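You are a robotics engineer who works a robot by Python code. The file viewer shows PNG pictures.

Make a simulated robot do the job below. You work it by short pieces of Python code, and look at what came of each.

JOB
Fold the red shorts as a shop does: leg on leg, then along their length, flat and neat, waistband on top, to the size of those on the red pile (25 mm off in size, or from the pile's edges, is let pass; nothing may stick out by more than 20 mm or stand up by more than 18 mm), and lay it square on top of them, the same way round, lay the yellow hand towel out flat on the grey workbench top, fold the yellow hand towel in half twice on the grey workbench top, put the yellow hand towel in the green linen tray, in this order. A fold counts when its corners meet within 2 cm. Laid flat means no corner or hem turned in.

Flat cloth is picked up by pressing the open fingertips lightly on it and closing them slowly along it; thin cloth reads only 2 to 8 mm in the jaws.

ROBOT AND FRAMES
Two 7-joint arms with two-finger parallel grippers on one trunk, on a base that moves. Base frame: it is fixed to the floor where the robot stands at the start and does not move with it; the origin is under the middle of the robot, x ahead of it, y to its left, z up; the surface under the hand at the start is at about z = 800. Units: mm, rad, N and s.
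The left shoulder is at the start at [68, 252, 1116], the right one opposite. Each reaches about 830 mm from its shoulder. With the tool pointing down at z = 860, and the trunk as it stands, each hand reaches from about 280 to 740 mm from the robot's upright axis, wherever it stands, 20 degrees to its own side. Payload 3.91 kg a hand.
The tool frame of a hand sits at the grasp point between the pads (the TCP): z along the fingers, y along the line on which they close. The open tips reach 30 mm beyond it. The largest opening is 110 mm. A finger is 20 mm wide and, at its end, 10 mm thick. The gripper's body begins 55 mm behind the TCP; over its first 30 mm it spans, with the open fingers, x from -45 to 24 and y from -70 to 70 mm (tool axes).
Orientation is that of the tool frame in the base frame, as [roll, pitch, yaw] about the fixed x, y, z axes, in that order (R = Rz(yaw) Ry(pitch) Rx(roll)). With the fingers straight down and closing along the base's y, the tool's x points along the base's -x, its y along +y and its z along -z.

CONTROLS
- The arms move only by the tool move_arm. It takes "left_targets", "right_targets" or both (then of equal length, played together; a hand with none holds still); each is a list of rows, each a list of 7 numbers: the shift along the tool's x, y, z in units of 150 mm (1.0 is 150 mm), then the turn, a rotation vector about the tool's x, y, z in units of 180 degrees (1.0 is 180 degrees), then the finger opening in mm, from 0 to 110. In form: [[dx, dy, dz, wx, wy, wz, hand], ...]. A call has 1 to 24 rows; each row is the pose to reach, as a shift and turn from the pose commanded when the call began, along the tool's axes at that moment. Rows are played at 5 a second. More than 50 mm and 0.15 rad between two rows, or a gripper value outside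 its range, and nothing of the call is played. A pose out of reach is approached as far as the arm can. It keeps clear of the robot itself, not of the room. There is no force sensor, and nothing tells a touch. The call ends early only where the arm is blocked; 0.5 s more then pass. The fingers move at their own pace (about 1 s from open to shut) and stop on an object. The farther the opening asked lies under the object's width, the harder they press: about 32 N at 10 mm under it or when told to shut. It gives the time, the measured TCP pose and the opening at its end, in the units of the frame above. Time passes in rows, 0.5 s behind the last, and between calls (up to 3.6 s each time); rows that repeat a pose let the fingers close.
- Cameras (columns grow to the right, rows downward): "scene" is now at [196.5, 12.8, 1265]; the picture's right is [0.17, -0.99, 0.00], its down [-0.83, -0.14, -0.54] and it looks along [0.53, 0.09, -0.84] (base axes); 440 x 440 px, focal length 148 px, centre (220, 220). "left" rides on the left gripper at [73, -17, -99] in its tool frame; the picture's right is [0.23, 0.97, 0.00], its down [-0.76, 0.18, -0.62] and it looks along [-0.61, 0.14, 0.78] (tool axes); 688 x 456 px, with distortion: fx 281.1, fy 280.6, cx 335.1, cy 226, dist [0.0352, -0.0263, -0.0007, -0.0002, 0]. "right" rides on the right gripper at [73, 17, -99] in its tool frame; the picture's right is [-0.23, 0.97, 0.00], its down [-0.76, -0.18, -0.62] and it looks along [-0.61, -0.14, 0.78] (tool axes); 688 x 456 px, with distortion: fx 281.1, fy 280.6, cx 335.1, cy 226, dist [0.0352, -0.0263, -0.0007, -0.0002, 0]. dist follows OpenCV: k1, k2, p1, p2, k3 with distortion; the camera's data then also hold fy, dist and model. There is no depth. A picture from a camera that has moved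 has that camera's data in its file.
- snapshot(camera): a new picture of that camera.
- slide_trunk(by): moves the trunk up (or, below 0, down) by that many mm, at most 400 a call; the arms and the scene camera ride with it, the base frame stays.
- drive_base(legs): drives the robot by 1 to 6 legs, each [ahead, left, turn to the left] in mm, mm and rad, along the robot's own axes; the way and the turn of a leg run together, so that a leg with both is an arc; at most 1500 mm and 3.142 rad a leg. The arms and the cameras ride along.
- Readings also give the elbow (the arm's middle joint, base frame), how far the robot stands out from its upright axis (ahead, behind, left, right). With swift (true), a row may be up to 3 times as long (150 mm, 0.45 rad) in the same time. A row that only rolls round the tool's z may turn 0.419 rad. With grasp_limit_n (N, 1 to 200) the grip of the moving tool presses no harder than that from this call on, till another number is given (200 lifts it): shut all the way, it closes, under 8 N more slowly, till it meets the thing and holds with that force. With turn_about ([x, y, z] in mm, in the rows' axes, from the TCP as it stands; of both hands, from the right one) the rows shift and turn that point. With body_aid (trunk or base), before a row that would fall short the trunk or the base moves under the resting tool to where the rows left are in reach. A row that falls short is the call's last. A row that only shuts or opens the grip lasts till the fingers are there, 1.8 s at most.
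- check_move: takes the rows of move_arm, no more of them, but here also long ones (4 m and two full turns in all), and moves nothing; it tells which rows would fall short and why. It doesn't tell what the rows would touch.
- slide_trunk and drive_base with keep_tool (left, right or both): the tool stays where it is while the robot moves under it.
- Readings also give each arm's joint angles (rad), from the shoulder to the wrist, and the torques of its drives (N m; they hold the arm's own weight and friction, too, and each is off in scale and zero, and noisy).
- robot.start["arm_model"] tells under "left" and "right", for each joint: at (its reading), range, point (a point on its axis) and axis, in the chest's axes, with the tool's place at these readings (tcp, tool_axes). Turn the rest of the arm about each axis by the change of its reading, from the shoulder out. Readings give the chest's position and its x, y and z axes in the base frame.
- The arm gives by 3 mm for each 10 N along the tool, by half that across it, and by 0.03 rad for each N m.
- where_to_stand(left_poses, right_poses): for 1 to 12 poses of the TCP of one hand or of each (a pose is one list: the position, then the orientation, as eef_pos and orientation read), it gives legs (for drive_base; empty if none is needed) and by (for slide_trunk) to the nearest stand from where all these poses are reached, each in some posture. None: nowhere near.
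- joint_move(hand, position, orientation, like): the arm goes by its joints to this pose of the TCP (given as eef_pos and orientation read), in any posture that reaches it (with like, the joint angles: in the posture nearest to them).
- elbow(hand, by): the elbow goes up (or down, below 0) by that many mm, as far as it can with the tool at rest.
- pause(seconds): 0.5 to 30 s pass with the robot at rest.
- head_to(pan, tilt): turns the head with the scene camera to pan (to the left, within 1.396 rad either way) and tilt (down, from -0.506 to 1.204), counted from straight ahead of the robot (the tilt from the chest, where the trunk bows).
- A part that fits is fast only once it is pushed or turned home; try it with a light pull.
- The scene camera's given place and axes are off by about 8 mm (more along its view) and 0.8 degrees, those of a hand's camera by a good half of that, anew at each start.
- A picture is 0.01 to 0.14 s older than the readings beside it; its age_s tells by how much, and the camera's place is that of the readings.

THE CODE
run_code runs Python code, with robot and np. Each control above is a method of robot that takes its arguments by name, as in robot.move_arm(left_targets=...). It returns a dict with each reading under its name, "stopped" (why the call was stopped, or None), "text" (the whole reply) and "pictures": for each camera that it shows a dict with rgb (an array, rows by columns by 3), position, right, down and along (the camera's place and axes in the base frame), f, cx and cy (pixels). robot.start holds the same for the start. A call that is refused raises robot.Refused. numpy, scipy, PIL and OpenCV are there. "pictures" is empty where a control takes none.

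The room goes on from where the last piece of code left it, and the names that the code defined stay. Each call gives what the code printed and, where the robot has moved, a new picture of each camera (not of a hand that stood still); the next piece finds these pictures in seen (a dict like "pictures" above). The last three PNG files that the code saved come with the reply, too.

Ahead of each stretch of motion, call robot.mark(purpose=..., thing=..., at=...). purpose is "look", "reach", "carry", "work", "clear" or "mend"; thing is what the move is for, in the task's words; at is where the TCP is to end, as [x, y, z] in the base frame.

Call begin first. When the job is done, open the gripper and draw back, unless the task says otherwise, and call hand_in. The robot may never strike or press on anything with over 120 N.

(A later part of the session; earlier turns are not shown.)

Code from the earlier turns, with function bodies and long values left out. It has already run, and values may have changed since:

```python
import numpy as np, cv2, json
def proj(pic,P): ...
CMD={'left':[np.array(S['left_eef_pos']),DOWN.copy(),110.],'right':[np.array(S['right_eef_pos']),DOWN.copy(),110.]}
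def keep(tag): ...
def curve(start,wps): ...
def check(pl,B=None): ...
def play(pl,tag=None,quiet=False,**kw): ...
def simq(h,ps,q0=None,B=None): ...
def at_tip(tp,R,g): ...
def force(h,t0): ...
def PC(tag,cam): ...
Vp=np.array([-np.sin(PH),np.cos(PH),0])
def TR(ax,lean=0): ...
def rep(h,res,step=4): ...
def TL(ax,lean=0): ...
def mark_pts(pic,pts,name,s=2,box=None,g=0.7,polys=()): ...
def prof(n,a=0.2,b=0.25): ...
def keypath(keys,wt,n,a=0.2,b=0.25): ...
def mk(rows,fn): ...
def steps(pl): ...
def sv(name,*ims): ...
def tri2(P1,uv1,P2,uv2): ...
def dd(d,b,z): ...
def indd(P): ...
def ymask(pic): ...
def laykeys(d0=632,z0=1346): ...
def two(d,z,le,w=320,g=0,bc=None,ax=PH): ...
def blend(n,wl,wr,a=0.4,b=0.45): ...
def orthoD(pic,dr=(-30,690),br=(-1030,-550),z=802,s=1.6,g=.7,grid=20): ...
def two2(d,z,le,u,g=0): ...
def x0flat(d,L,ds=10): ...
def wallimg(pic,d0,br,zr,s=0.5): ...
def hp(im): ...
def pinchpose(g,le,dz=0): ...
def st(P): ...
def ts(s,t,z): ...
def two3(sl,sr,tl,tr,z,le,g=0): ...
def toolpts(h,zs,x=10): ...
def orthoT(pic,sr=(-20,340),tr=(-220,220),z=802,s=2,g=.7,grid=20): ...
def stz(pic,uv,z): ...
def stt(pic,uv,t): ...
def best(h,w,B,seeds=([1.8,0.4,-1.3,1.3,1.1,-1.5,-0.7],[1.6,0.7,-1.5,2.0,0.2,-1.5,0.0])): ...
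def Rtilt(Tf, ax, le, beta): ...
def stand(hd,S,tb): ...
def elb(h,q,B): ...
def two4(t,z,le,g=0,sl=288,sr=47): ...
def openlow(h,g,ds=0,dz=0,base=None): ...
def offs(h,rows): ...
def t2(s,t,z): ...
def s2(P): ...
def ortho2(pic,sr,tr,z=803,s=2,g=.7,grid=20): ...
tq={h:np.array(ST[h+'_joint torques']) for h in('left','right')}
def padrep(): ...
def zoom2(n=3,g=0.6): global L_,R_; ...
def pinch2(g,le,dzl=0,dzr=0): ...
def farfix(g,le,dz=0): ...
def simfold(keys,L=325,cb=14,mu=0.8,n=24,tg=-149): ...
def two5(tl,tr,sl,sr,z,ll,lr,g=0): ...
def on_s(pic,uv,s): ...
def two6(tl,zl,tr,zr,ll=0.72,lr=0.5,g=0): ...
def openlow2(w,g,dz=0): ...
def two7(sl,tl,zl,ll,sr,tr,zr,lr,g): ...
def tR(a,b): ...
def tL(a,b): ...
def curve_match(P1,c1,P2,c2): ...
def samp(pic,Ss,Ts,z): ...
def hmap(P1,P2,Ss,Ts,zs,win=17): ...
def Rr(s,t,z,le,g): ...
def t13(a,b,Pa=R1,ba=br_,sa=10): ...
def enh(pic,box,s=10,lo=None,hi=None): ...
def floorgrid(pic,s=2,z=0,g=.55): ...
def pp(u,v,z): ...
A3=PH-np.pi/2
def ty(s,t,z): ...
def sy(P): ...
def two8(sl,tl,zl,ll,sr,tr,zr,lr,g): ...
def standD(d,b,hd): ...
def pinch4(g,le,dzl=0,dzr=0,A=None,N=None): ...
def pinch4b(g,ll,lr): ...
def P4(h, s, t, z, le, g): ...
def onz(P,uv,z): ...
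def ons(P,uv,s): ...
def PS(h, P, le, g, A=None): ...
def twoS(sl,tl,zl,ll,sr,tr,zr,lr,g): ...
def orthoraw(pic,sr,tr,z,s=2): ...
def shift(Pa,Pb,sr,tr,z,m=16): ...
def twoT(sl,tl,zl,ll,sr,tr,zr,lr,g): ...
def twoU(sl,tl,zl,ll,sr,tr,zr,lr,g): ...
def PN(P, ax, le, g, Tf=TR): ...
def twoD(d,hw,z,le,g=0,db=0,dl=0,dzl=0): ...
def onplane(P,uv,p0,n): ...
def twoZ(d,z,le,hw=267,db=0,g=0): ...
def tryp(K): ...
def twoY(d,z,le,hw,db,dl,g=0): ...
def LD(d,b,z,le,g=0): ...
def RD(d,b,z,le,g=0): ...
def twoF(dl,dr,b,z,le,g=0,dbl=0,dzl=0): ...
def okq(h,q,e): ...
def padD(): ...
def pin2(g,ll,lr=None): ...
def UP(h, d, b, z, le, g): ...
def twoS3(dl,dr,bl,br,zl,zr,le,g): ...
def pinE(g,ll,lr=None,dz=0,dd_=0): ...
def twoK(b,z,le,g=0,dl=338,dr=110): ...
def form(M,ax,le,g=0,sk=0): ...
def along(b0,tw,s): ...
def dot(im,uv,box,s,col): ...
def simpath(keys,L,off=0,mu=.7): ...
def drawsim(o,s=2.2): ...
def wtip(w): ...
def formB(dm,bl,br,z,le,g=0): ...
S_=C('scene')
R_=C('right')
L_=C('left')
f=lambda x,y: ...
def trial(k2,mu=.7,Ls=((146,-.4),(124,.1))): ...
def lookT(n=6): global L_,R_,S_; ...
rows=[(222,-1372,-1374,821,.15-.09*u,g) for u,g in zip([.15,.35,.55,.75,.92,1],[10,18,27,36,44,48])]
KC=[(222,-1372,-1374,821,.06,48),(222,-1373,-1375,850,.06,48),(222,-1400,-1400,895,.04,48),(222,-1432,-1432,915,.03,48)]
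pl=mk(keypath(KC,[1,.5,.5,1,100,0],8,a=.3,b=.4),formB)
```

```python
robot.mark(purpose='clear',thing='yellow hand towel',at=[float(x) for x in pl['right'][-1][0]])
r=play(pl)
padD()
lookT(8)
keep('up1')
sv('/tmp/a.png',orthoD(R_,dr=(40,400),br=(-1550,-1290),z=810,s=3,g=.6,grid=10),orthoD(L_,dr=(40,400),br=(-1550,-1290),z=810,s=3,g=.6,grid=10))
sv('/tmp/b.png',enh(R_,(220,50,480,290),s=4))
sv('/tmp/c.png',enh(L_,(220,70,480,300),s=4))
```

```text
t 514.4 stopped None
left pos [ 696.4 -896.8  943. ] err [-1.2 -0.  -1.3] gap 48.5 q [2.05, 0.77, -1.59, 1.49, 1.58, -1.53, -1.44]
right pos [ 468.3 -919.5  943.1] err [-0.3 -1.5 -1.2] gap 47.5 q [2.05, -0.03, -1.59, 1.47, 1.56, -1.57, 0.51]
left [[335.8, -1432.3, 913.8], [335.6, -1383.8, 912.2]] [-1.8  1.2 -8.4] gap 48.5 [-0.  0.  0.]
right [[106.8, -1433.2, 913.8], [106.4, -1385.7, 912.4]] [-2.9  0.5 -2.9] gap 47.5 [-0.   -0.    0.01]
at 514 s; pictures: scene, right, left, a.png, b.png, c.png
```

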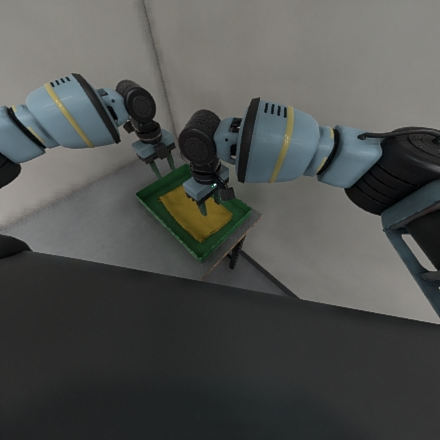

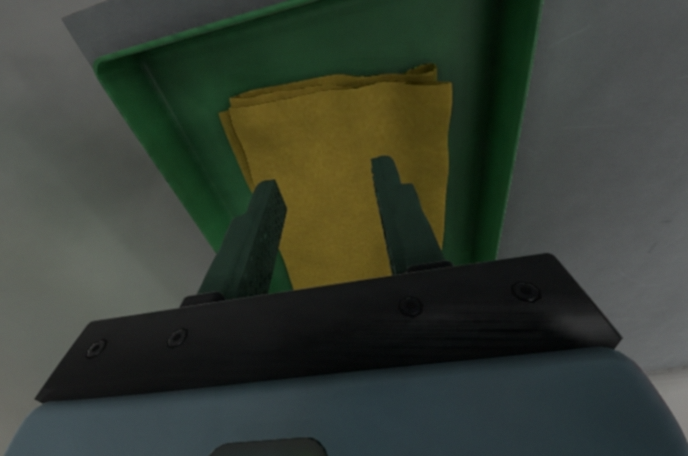

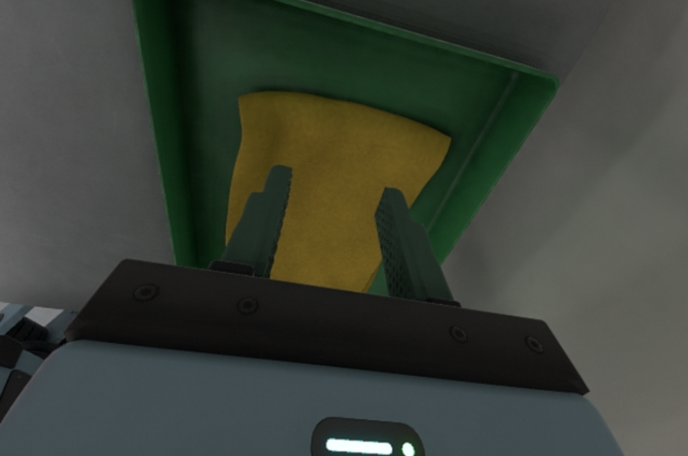

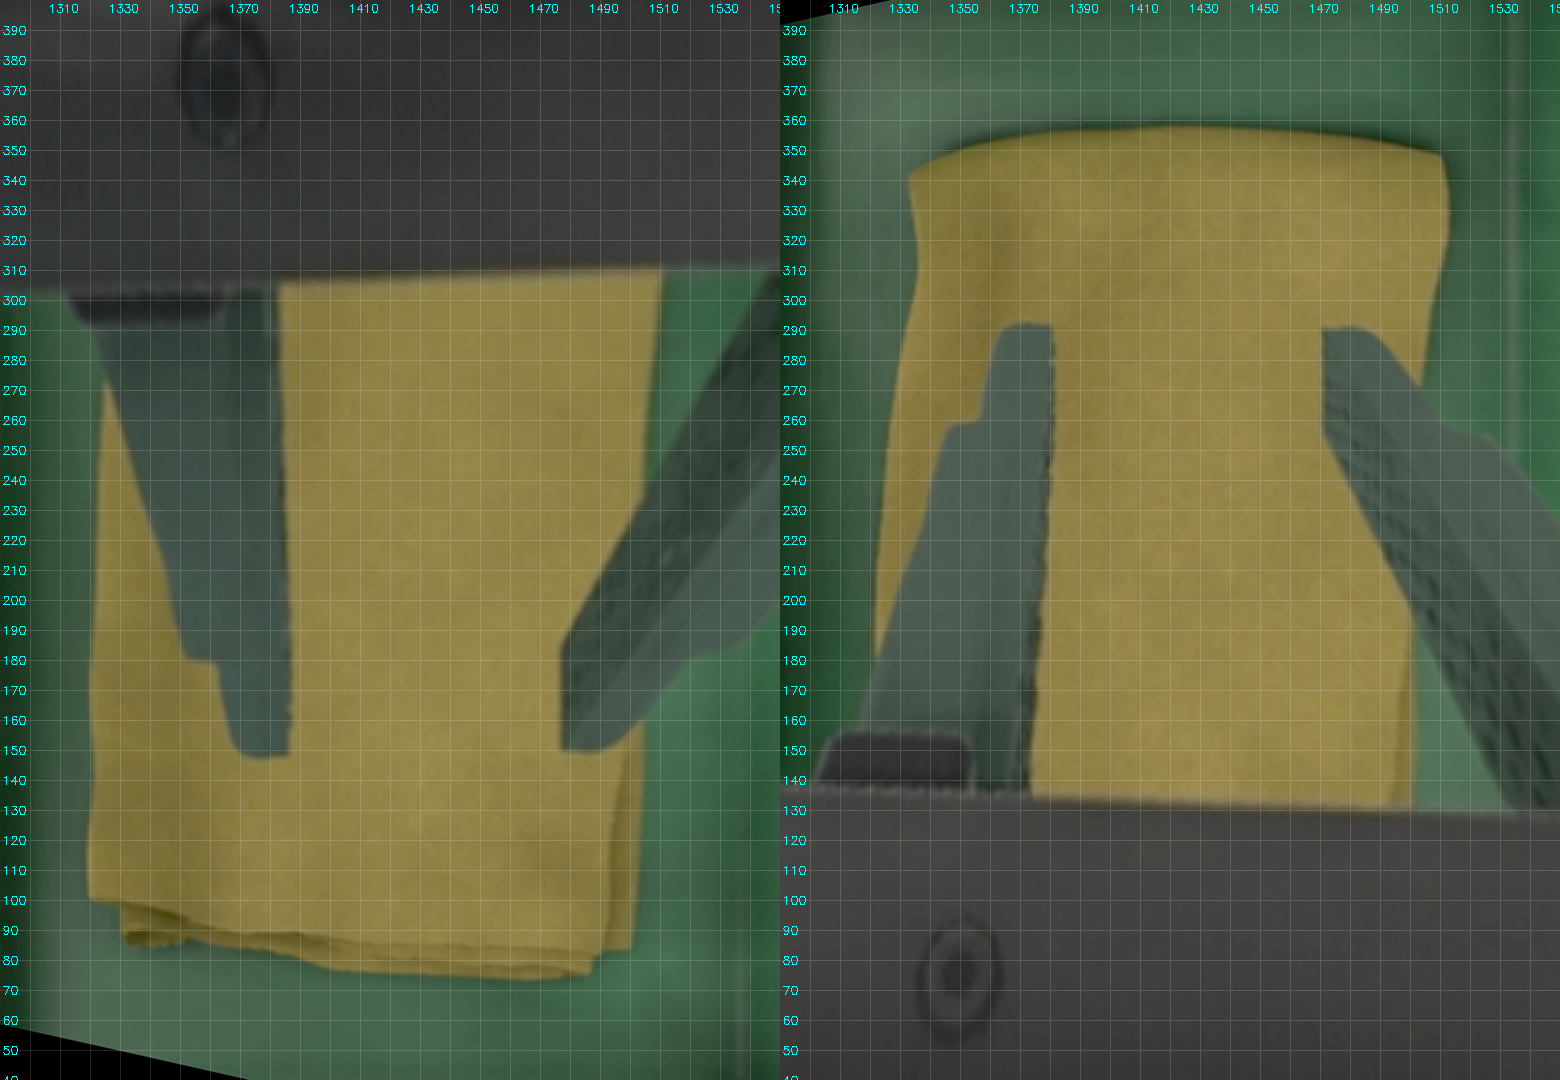

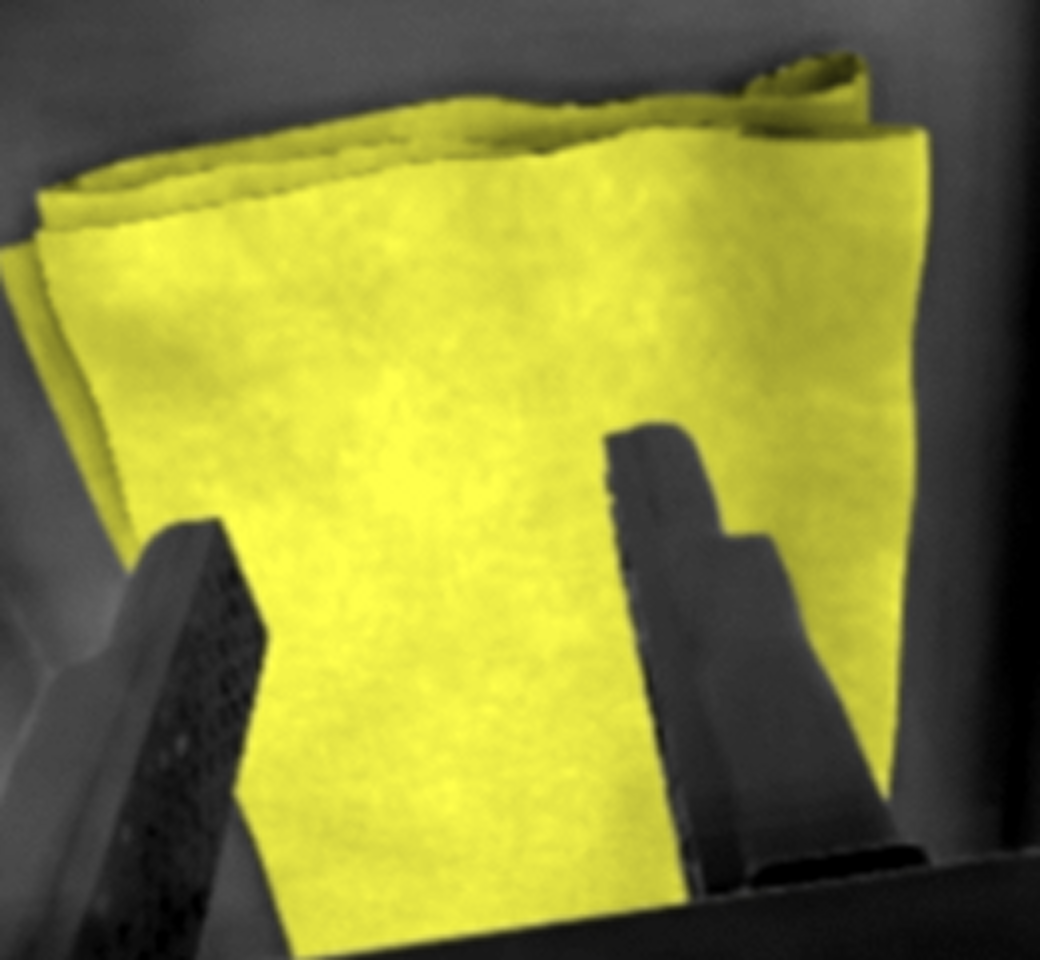

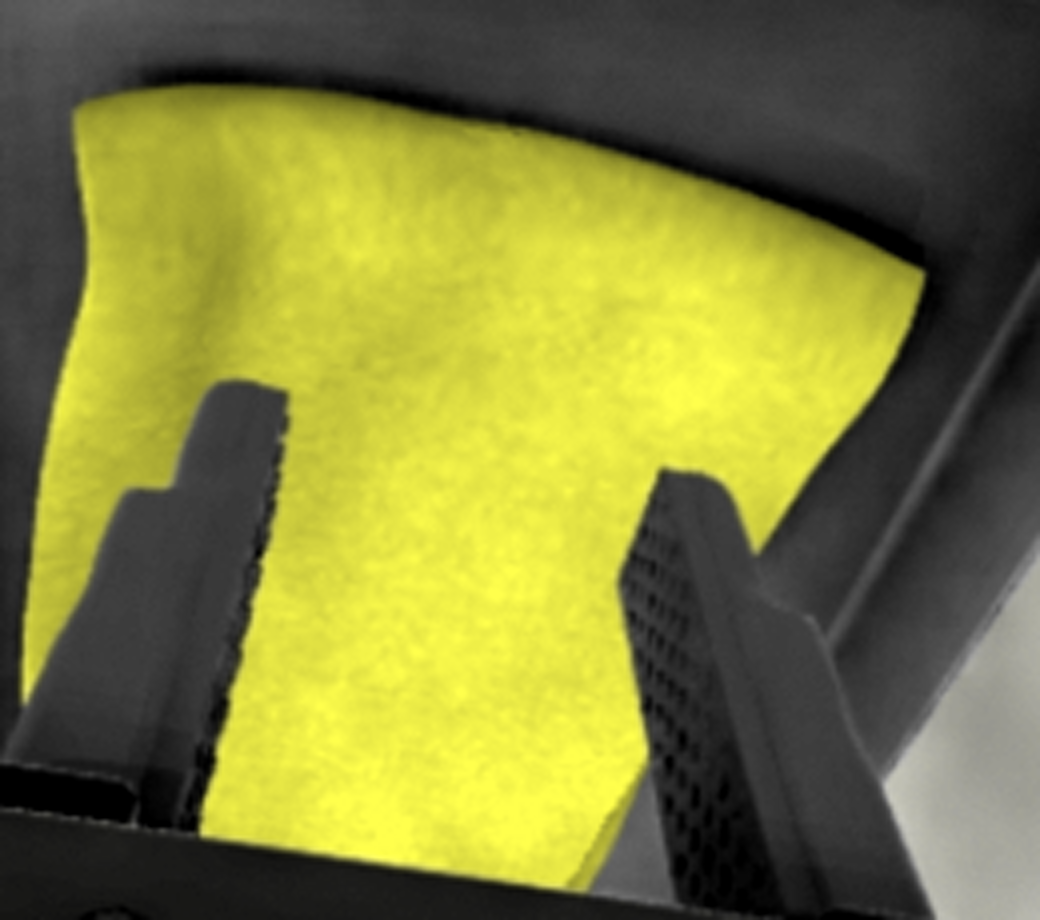

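```python
L0=PC('rel','left');R0=PC('rel','right')
for n_,P0,a,P1,b in [('spine crease corner',L0,(317,174),L_,(238.3,97)),('spine free corner',L0,(584,213),L_,(450.8,137.6)),
   ('bottom corner',R0,(78,180),R_,(219,112.5)),('ply2 corner',R0,(79,166),R_,(229,97.5)),('top corner',R0,(84.5,176.5),R_,(228.5,107.5)),('lower crease',R0,(351,129.5),R_,(433,63.5))]:
    P,e=tri2(P0,a,P1,b);print(n_,indd(P),round(e,1))
box=(140,165,250,255);s=11
im=np.array(mark_pts(S_,[],None,s=s,box=box,g=.6))
for z in(810,820,830,840,850):
    dot(im,proj(S_,onz(R_,(451.5,82.5),z)),box,s,(255,0,0));dot(im,proj(S_,onz(L_,(238.3,97),z)),box,s,(0,0,255));dot(im,proj(S_,onz(R_,(219,112.5),z)),box,s,(255,0,255))
sv('/tmp/a.png',im)
sv('/tmp/b.png',enh(R0,(65,140,145,215),s=9),enh(R_,(205,75,285,150),s=9))
```

```text
spine crease corner [  343.9 -1334.3   813.9] 1.5
spine free corner [  349.1 -1509.6   810.8] 1.2
bottom corner [   84.2 -1500.    807.9] 0.3
ply2 corner [   74.3 -1484.1   814.4] 0.3
top corner [   81.4 -1488.7   812.2] 0.3
lower crease [   84.5 -1333.3   811.9] 1.6
at 514 s; pictures: a.png, b.png
```

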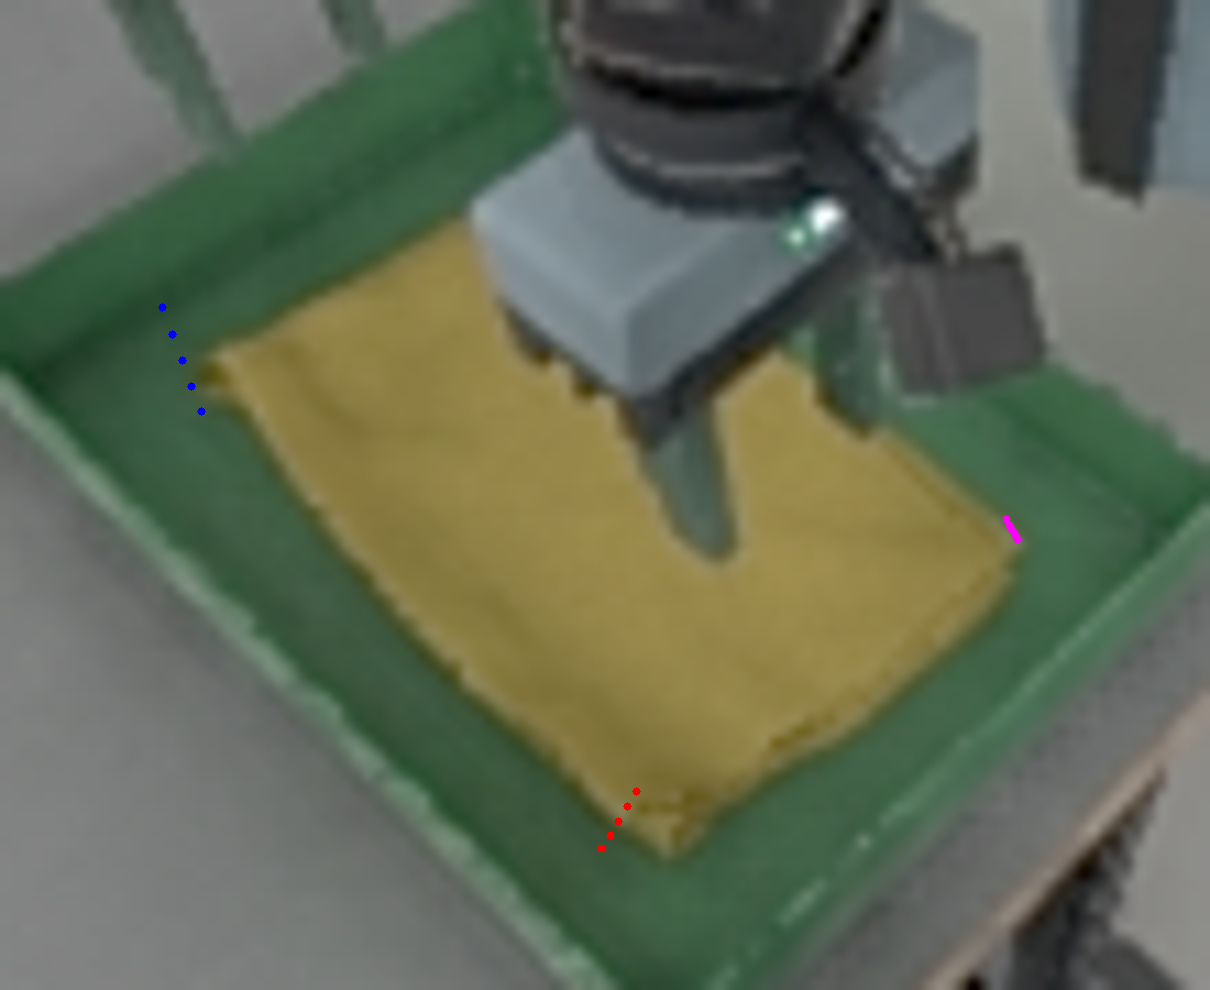

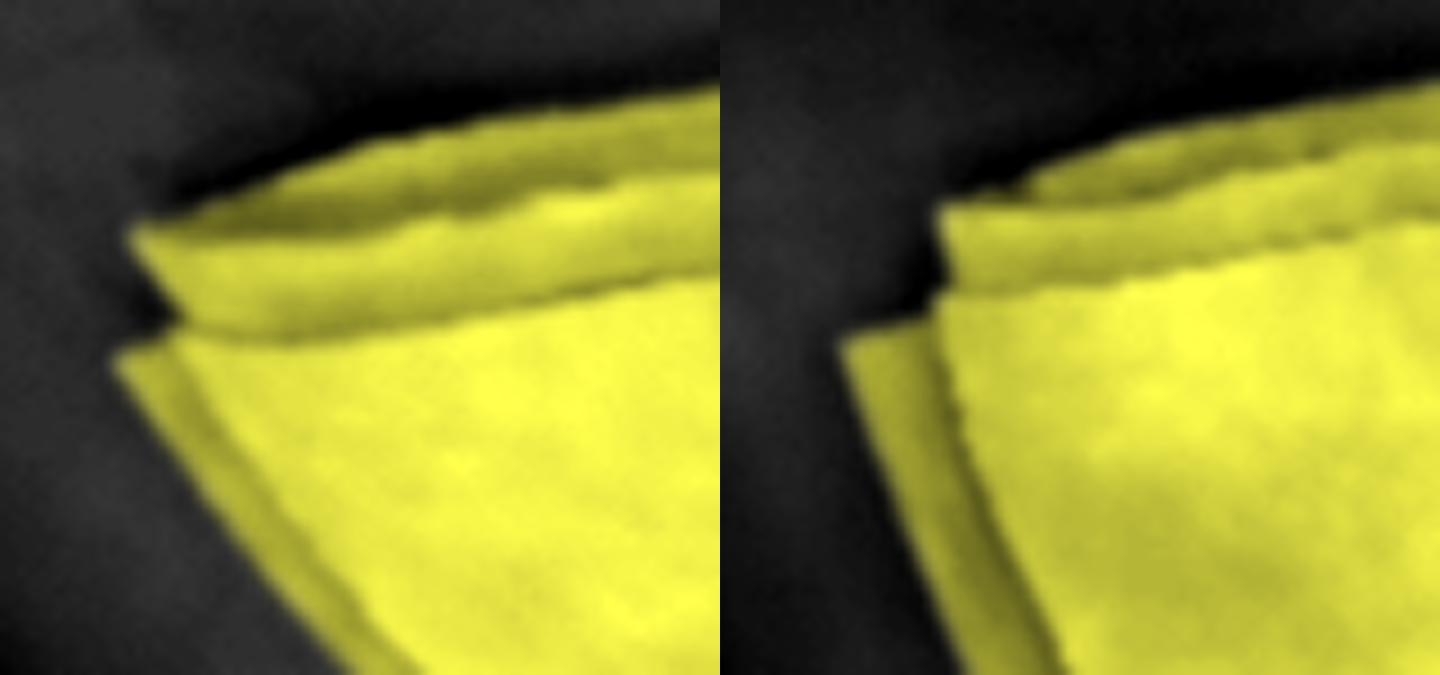

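```python
def RT(d,b,z,g=0,le=0): return at_tip(dd(d,b,z),TR(A3,le),g)
def LT(d,b,z,g=0,le=0): return at_tip(dd(d,b,z),TL(A3,le),g)
c=curve(CMD['right'],[RT(78,-1444,868,8),RT(69,-1455,822,0)])
pl={'right':[c(u) for u in prof(8,.3,.45)]}
steps(pl);check(pl);rep('right',simq('right',pl['right']))
sv('/tmp/a.png',orthoD(R_,dr=(55,125),br=(-1515,-1375),z=808,s=10,g=.5,grid=5))
```

```text
right rows 8 max step 19.9 mm 0.009 rad
rows 8 | every row is in reach
right maxerr 0.0 minmargin [0.92 0.39 0.88 0.97 1.31 0.44 2.48] maxstep 0.04 end [ 1.91  0.13 -1.69  1.53  1.44 -1.43  0.44]
at 514 s; pictures: scene, a.png
```

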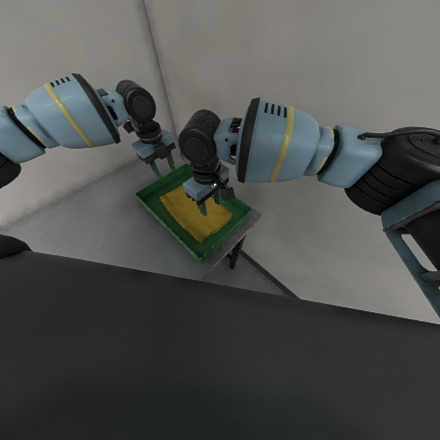

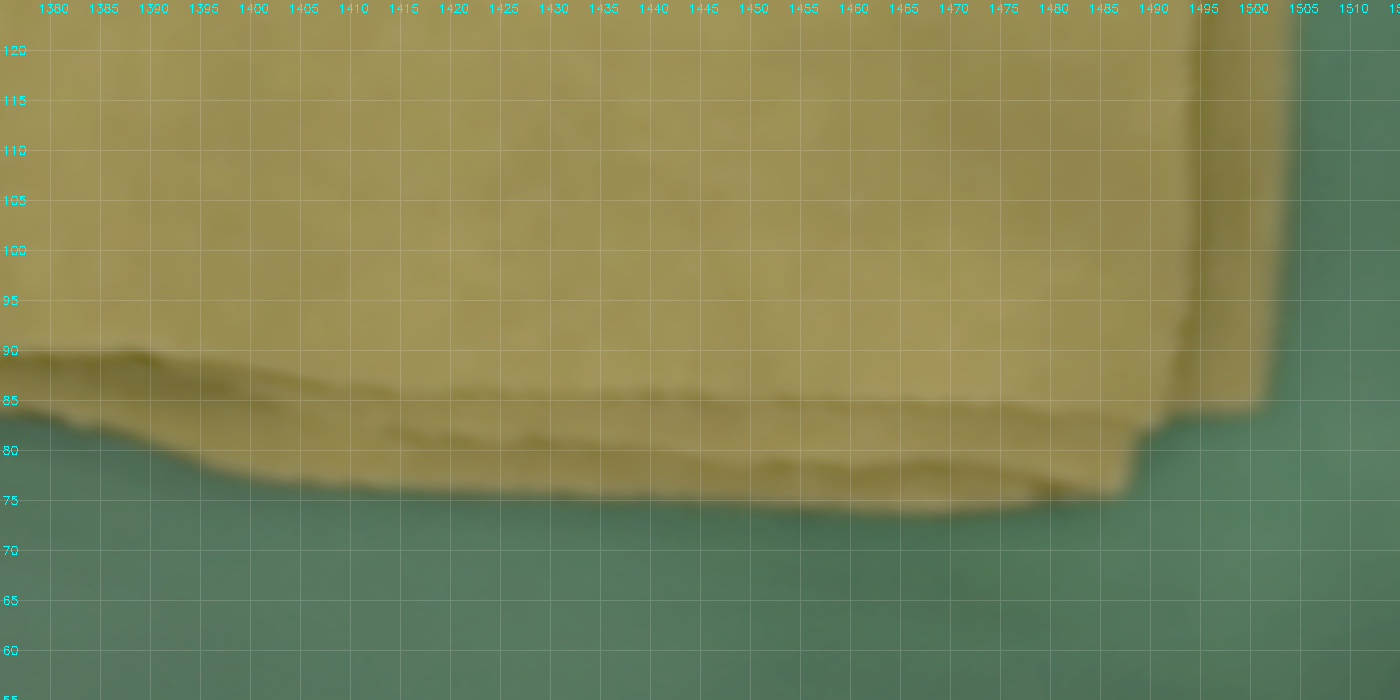

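```python
robot.mark(purpose='mend',thing='yellow hand towel',at=[float(x) for x in pl['right'][-1][0]])
r=play(pl)
padD()
lookT(8)
keep('hov')
sv('/tmp/a.png',orthoD(R_,dr=(55,125),br=(-1515,-1375),z=808,s=10,g=.5,grid=5))
sv('/tmp/b.png',enh(R_,(215,130,425,270),s=6))
```

```text
t 516.4 stopped None
left pos [ 696.6 -896.7  942.7] err [-1.   0.1 -1.6] gap 48.5 q [2.05, 0.77, -1.59, 1.49, 1.58, -1.53, -1.44]
right pos [ 435.2 -968.3  850.3] err [ 0.   0.9 -1.7] gap 0.1 q [1.91, 0.13, -1.69, 1.53, 1.45, -1.43, 0.43]
left [[336.1, -1432.2, 913.5], [335.9, -1383.7, 911.9]] [-1.9  0.5 -8.1] gap 48.5 [-0.  0.  0.]
right [[69.2, -1453.9, 820.3], [69.2, -1454.0, 820.3]] [ 0.2  0.6 -5.5] gap 0.1 [ 0.01 -0.    0.01]
at 516 s; pictures: scene, right, a.png, b.png
```

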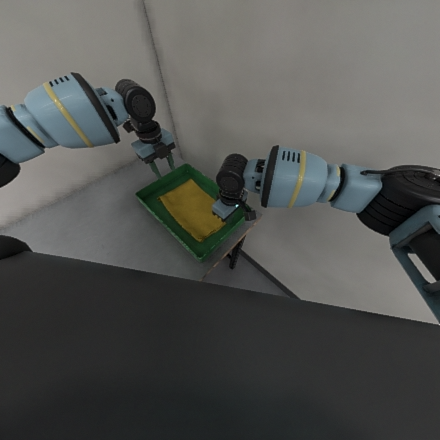

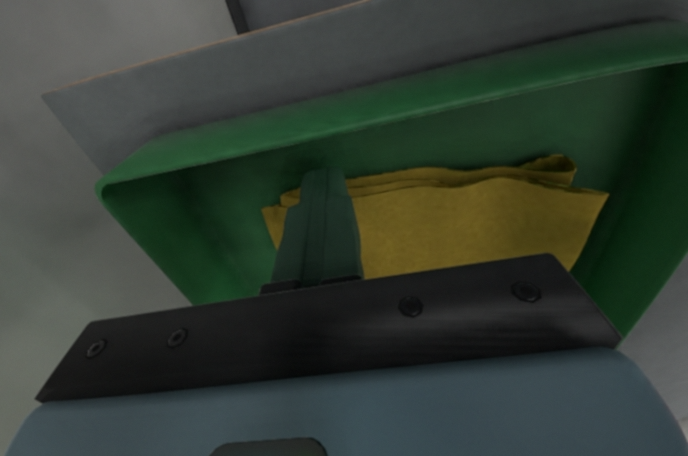

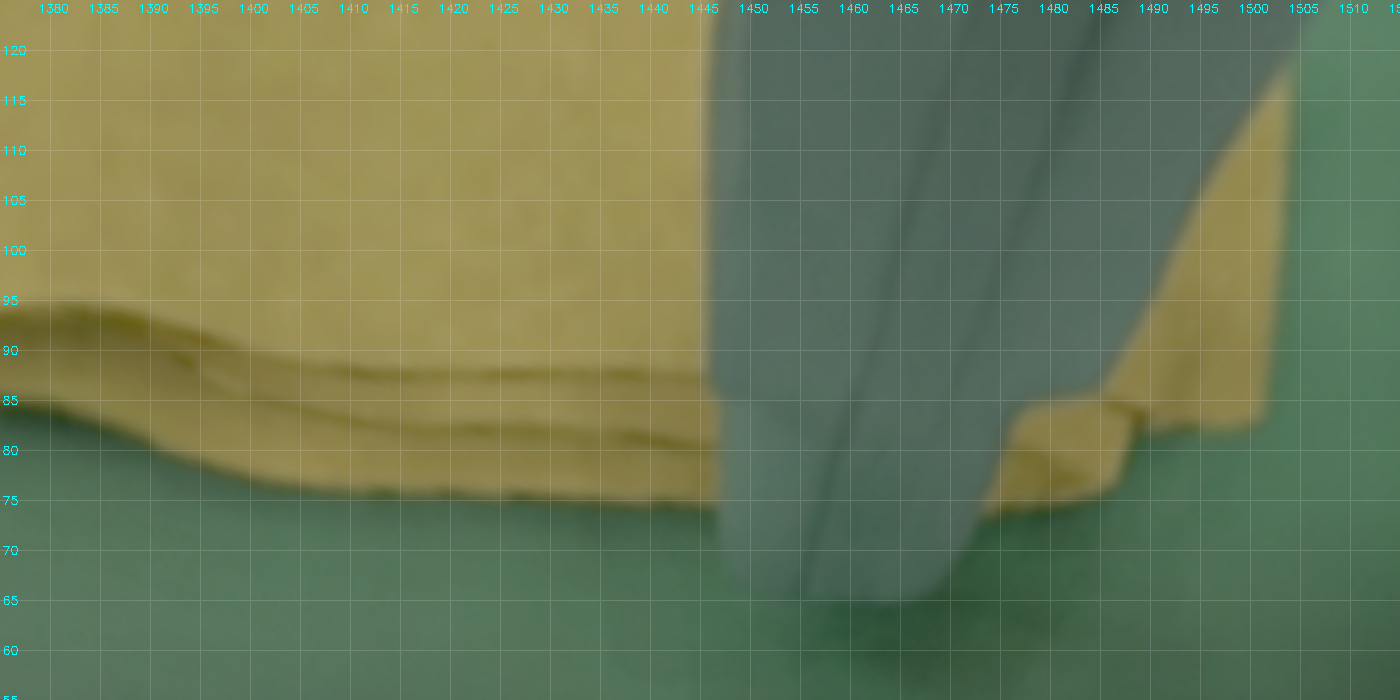

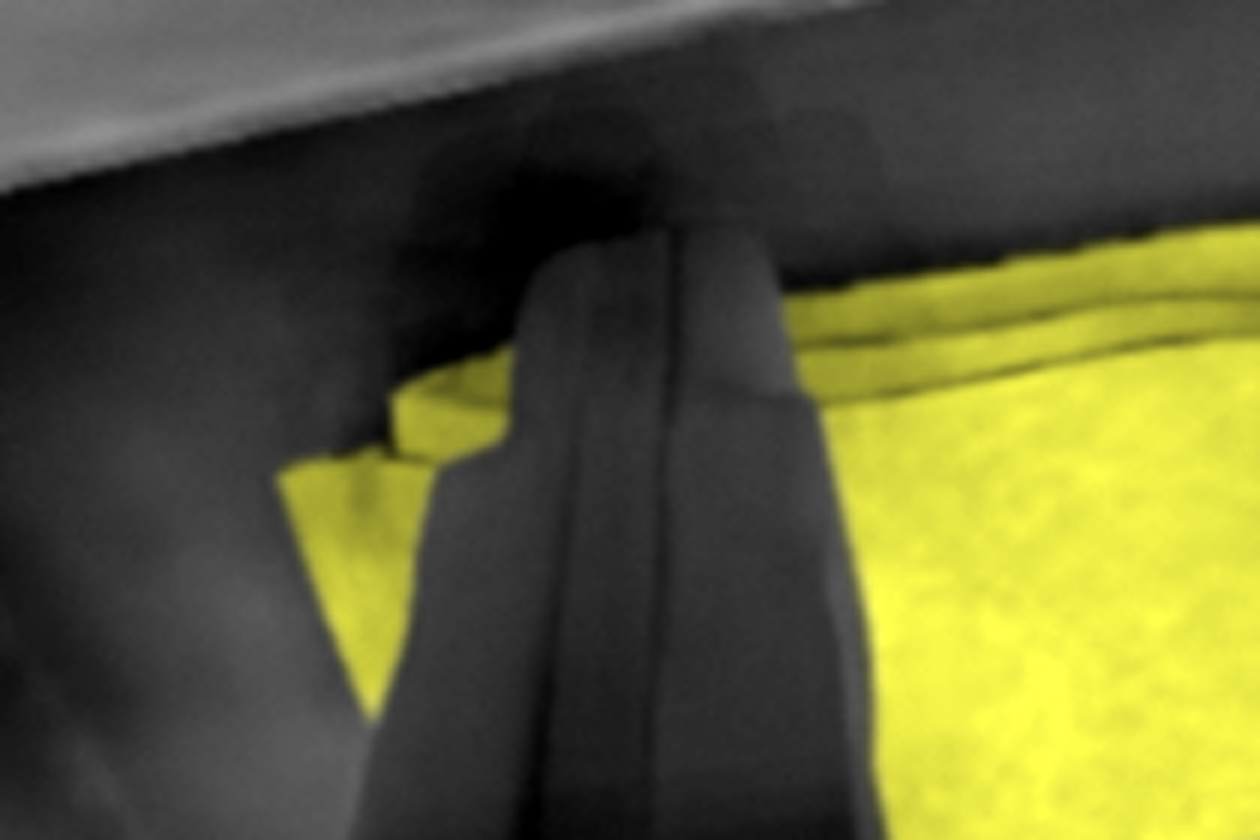

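```python
F0=force('right',tq['right'])
c=curve(CMD['right'],[RT(70.5,-1455,807,0)])
pl={'right':[c(u) for u in prof(4,.25,.6)]}
robot.mark(purpose='mend',thing='yellow hand towel',at=[float(x) for x in pl['right'][-1][0]])
r=play(pl)
padD();print('dF',(force('right',tq['right'])-F0).round(1))
lookT(6)
sv('/tmp/a.png',orthoD(R_,dr=(55,125),br=(-1515,-1375),z=808,s=10,g=.5,grid=5))
sv('/tmp/b.png',enh(R_,(215,130,425,270),s=6))
```

```text
t 517.5 stopped None
left pos [ 695.2 -895.   943.3] err [-2.4  1.8 -1. ] gap 48.5 q [2.05, 0.77, -1.59, 1.49, 1.58, -1.53, -1.44]
right pos [ 437.7 -970.1  839. ] err [ 1.1 -1.   2. ] gap 0.1 q [1.89, 0.12, -1.7, 1.51, 1.43, -1.41, 0.42]
left [[334.8, -1430.4, 914.1], [334.7, -1381.9, 912.5]] [-1.4  0.7 -9.3] gap 48.5 [-0.  0.  0.]
right [[71.5, -1455.9, 809.0], [71.5, -1456.0, 809.0]] [-0.7 -0.6 -3.2] gap 0.1 [ 0.01 -0.    0.01]
dF [-0.8 -1.1  2.3]
at 517 s; pictures: scene, right, a.png, b.png
```

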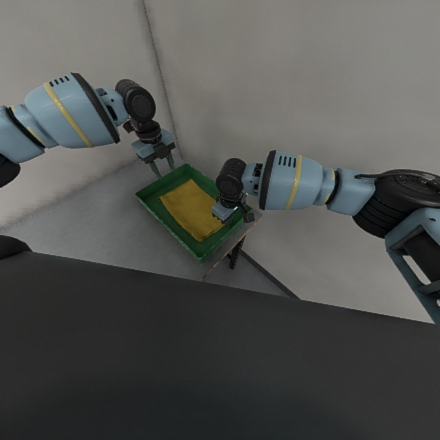

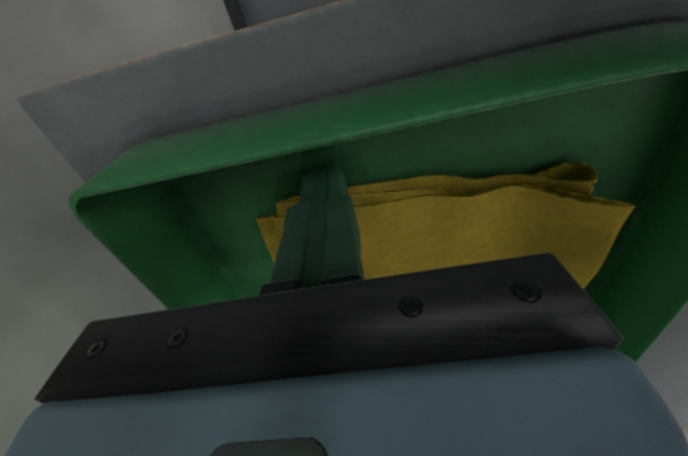

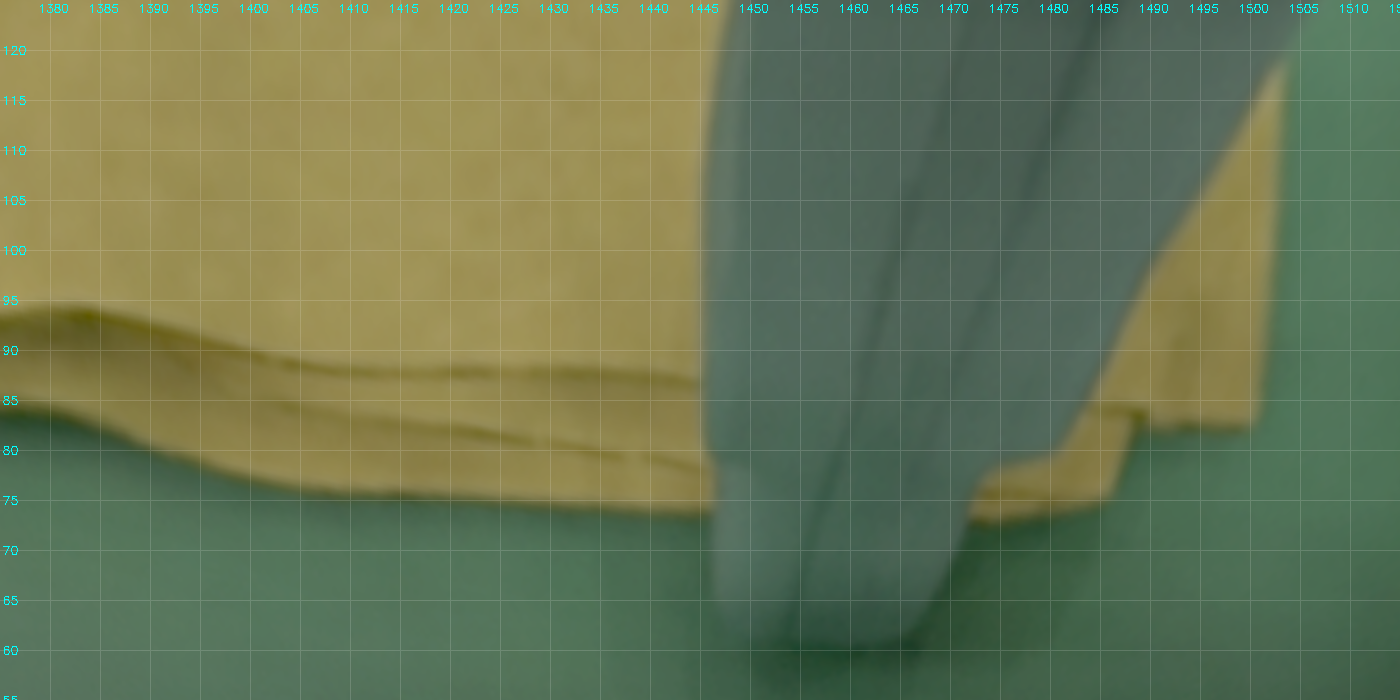

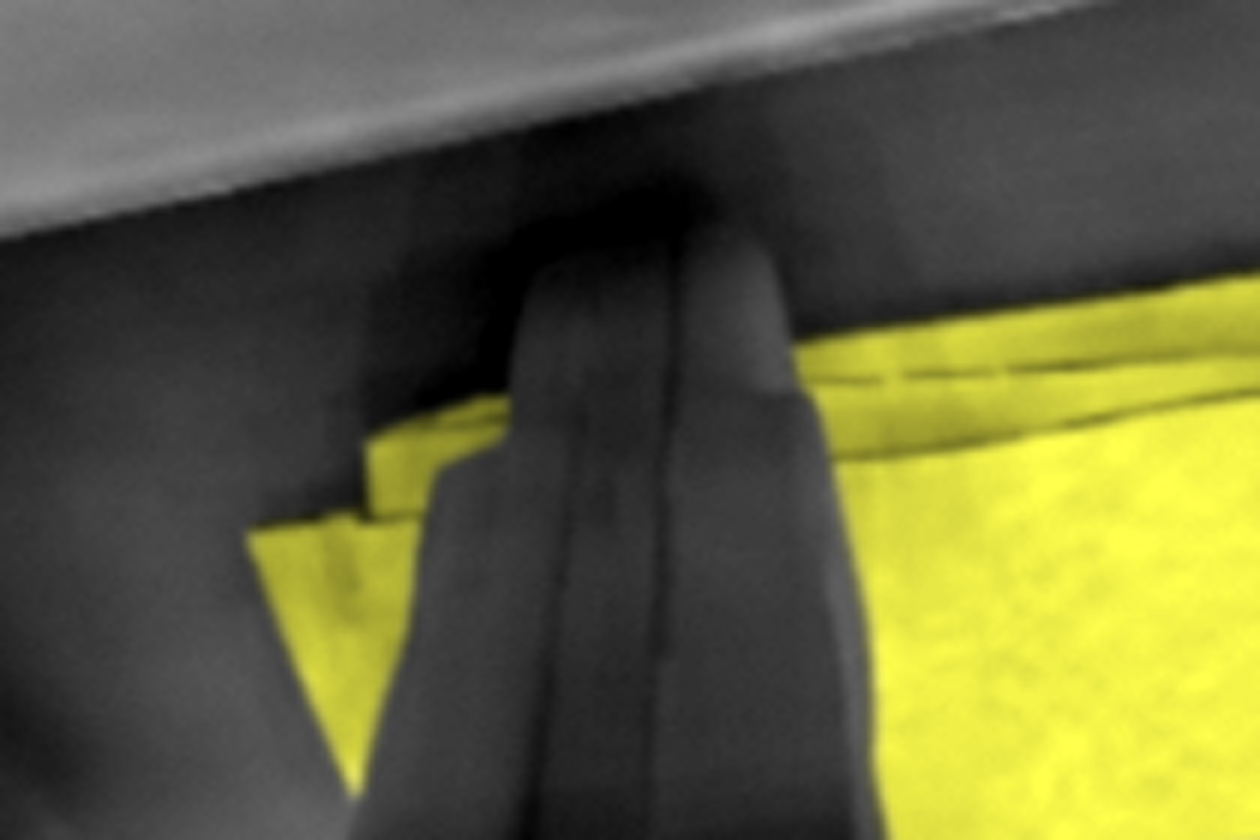

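```python
pl={'right':[RT(70.5,-1455.3,805),RT(70.6,-1457,804.5),RT(70.9,-1460.5,804.5),RT(71.2,-1464,804.5),RT(71.4,-1467,804.5),RT(71.5,-1468.5,804.5)]}
robot.mark(purpose='mend',thing='yellow hand towel',at=[float(x) for x in pl['right'][-1][0]])
r=play(pl)
padD();print('dF',(force('right',tq['right'])-F0).round(1))
lookT(6)
sv('/tmp/a.png',orthoD(R_,dr=(55,125),br=(-1515,-1375),z=808,s=10,g=.5,grid=5))
sv('/tmp/b.png',enh(R_,(215,130,425,270),s=6))
sv('/tmp/c.png',orthoD(L_,dr=(120,420),br=(-1560,-1280),z=810,s=3,g=.6,grid=10))
```

```text
t 519.1 stopped None
left pos [ 695.1 -894.8  943.4] err [-2.5  2.  -0.9] gap 48.5 q [2.05, 0.77, -1.59, 1.49, 1.58, -1.53, -1.44]
right pos [ 440.  -980.6  838. ] err [1.1 1.8 3.5] gap 0.1 q [1.88, 0.13, -1.69, 1.48, 1.43, -1.41, 0.38]
left [[334.7, -1430.2, 914.2], [334.6, -1381.7, 912.6]] [-2.3  0.3 -8.8] gap 48.5 [-0.  0.  0.]
right [[72.9, -1466.5, 808.0], [72.9, -1466.6, 808.0]] [-1.6  1.1 -0. ] gap 0.1 [ 0.01 -0.    0.01]
dF [-1.8  0.5  5.5]
at 519 s; pictures: scene, right, a.png, b.png, c.png
```

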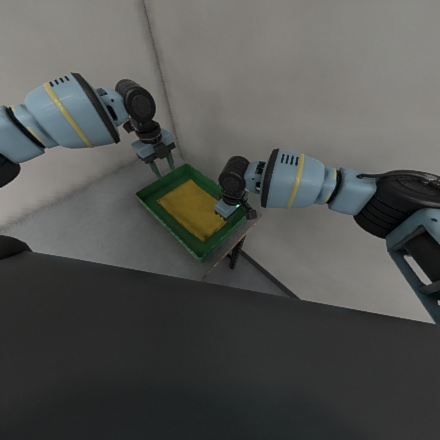

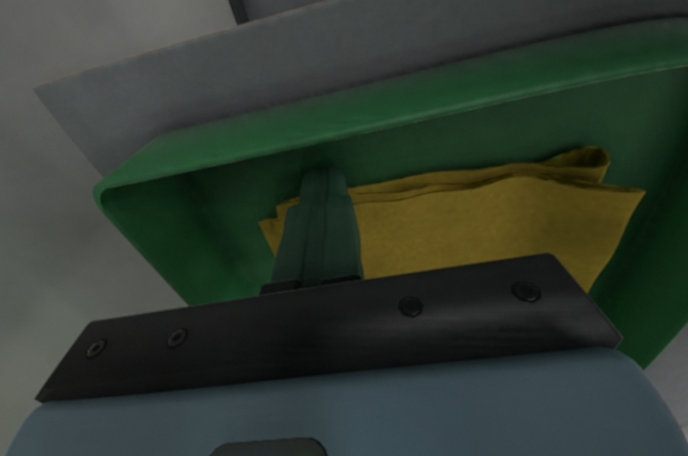

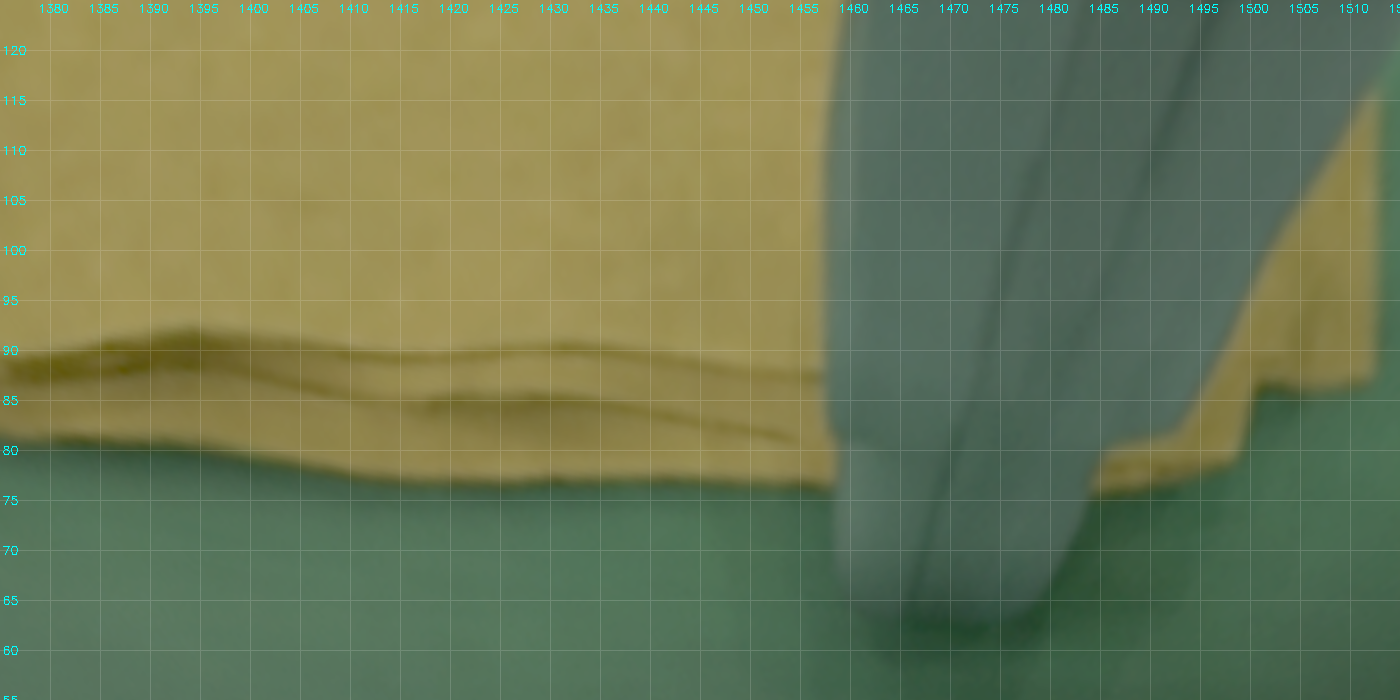

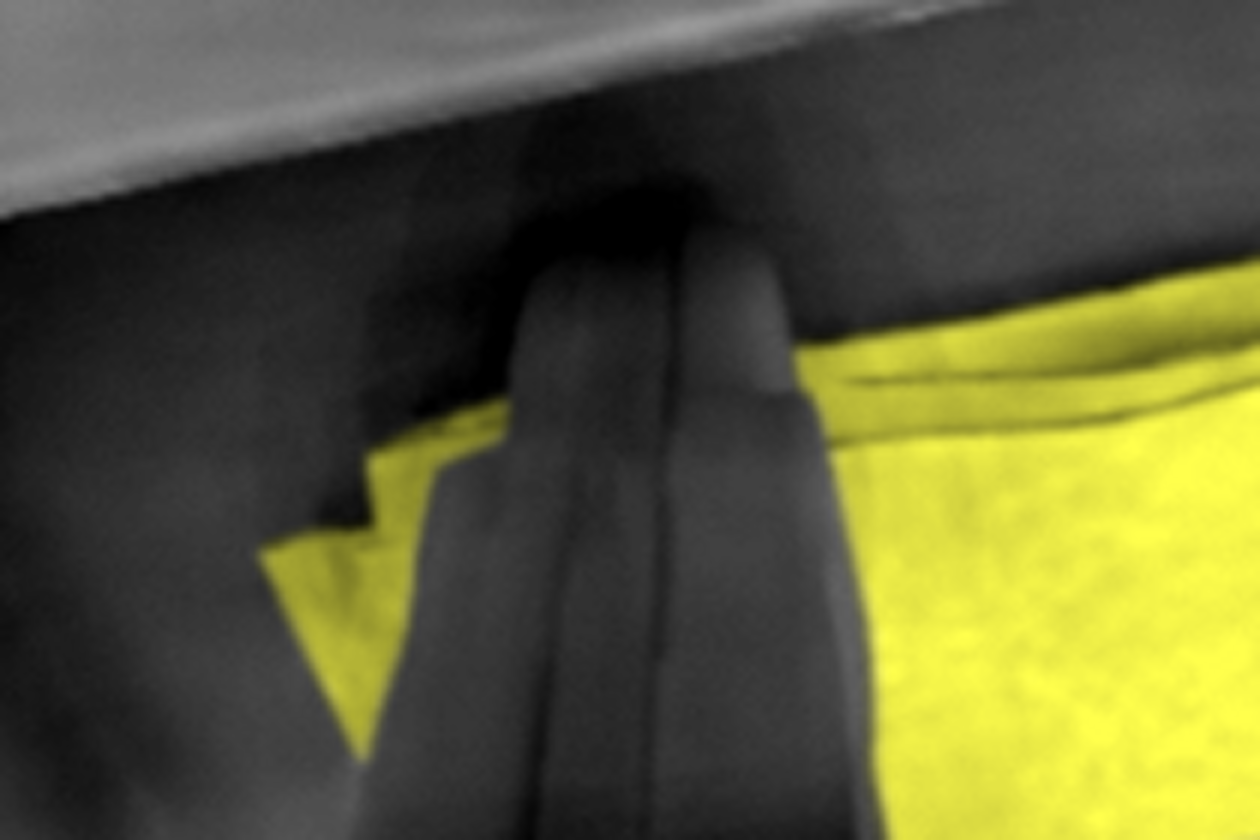

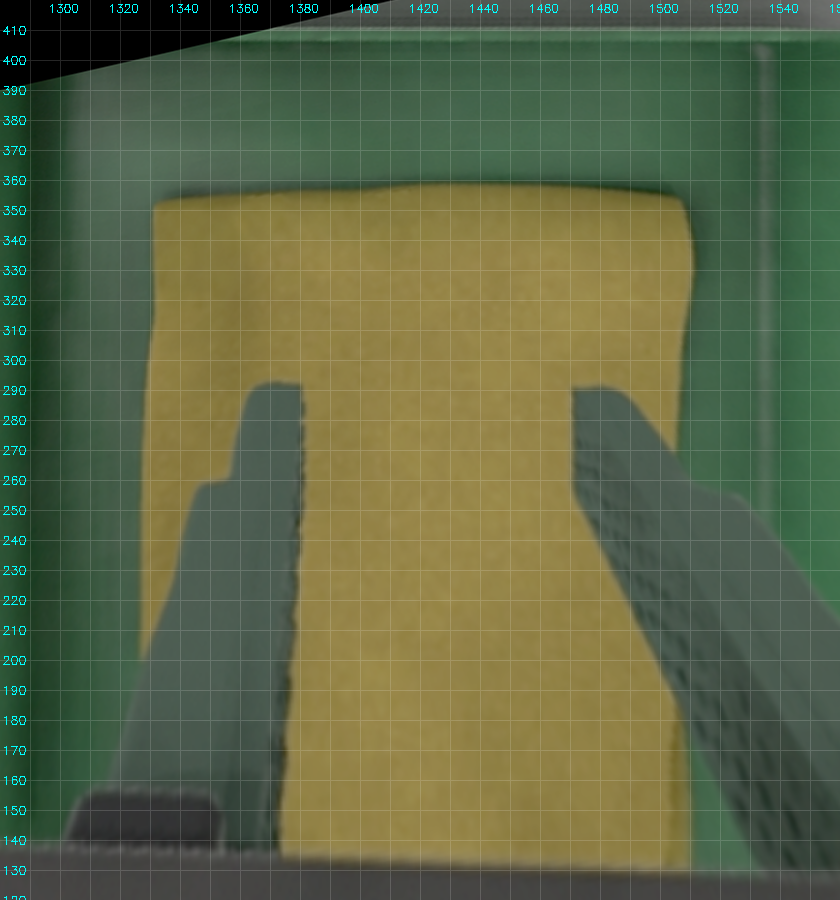

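```python
keep('drag1')
sv('/tmp/a.png',orthoD(R_,dr=(30,200),br=(-1580,-1440),z=803.5,s=6,g=.45,grid=5),orthoD(PC('hov','right'),dr=(30,200),br=(-1580,-1440),z=803.5,s=6,g=.45,grid=5))
sv('/tmp/b.png',orthoD(PC('up1','right'),dr=(30,200),br=(-1580,-1440),z=803.5,s=6,g=.45,grid=5),orthoD(L_,dr=(240,410),br=(-1580,-1440),z=803.5,s=6,g=.45,grid=5))
c=curve(CMD['left'],[LT(328,-1462,862,6),LT(325,-1476,826,0),LT(325,-1476,809,0)])
plL={'left':[c(u) for u in prof(10,.25,.55)]}
steps(plL);check(plL);rep('left',simq('left',plL['left']+[LT(325,-1500,809,0)]))
```

```text
left rows 10 max step 19.0 mm 0.007 rad
rows 10 | every row is in reach
left maxerr 0.0 minmargin [0.92 0.8  0.93 0.92 1.29 0.48 1.4 ] maxstep 0.15 end [ 1.89  0.4  -1.63  0.95  1.53 -1.39 -1.6 ]
at 519 s; pictures: scene, a.png, b.png
```

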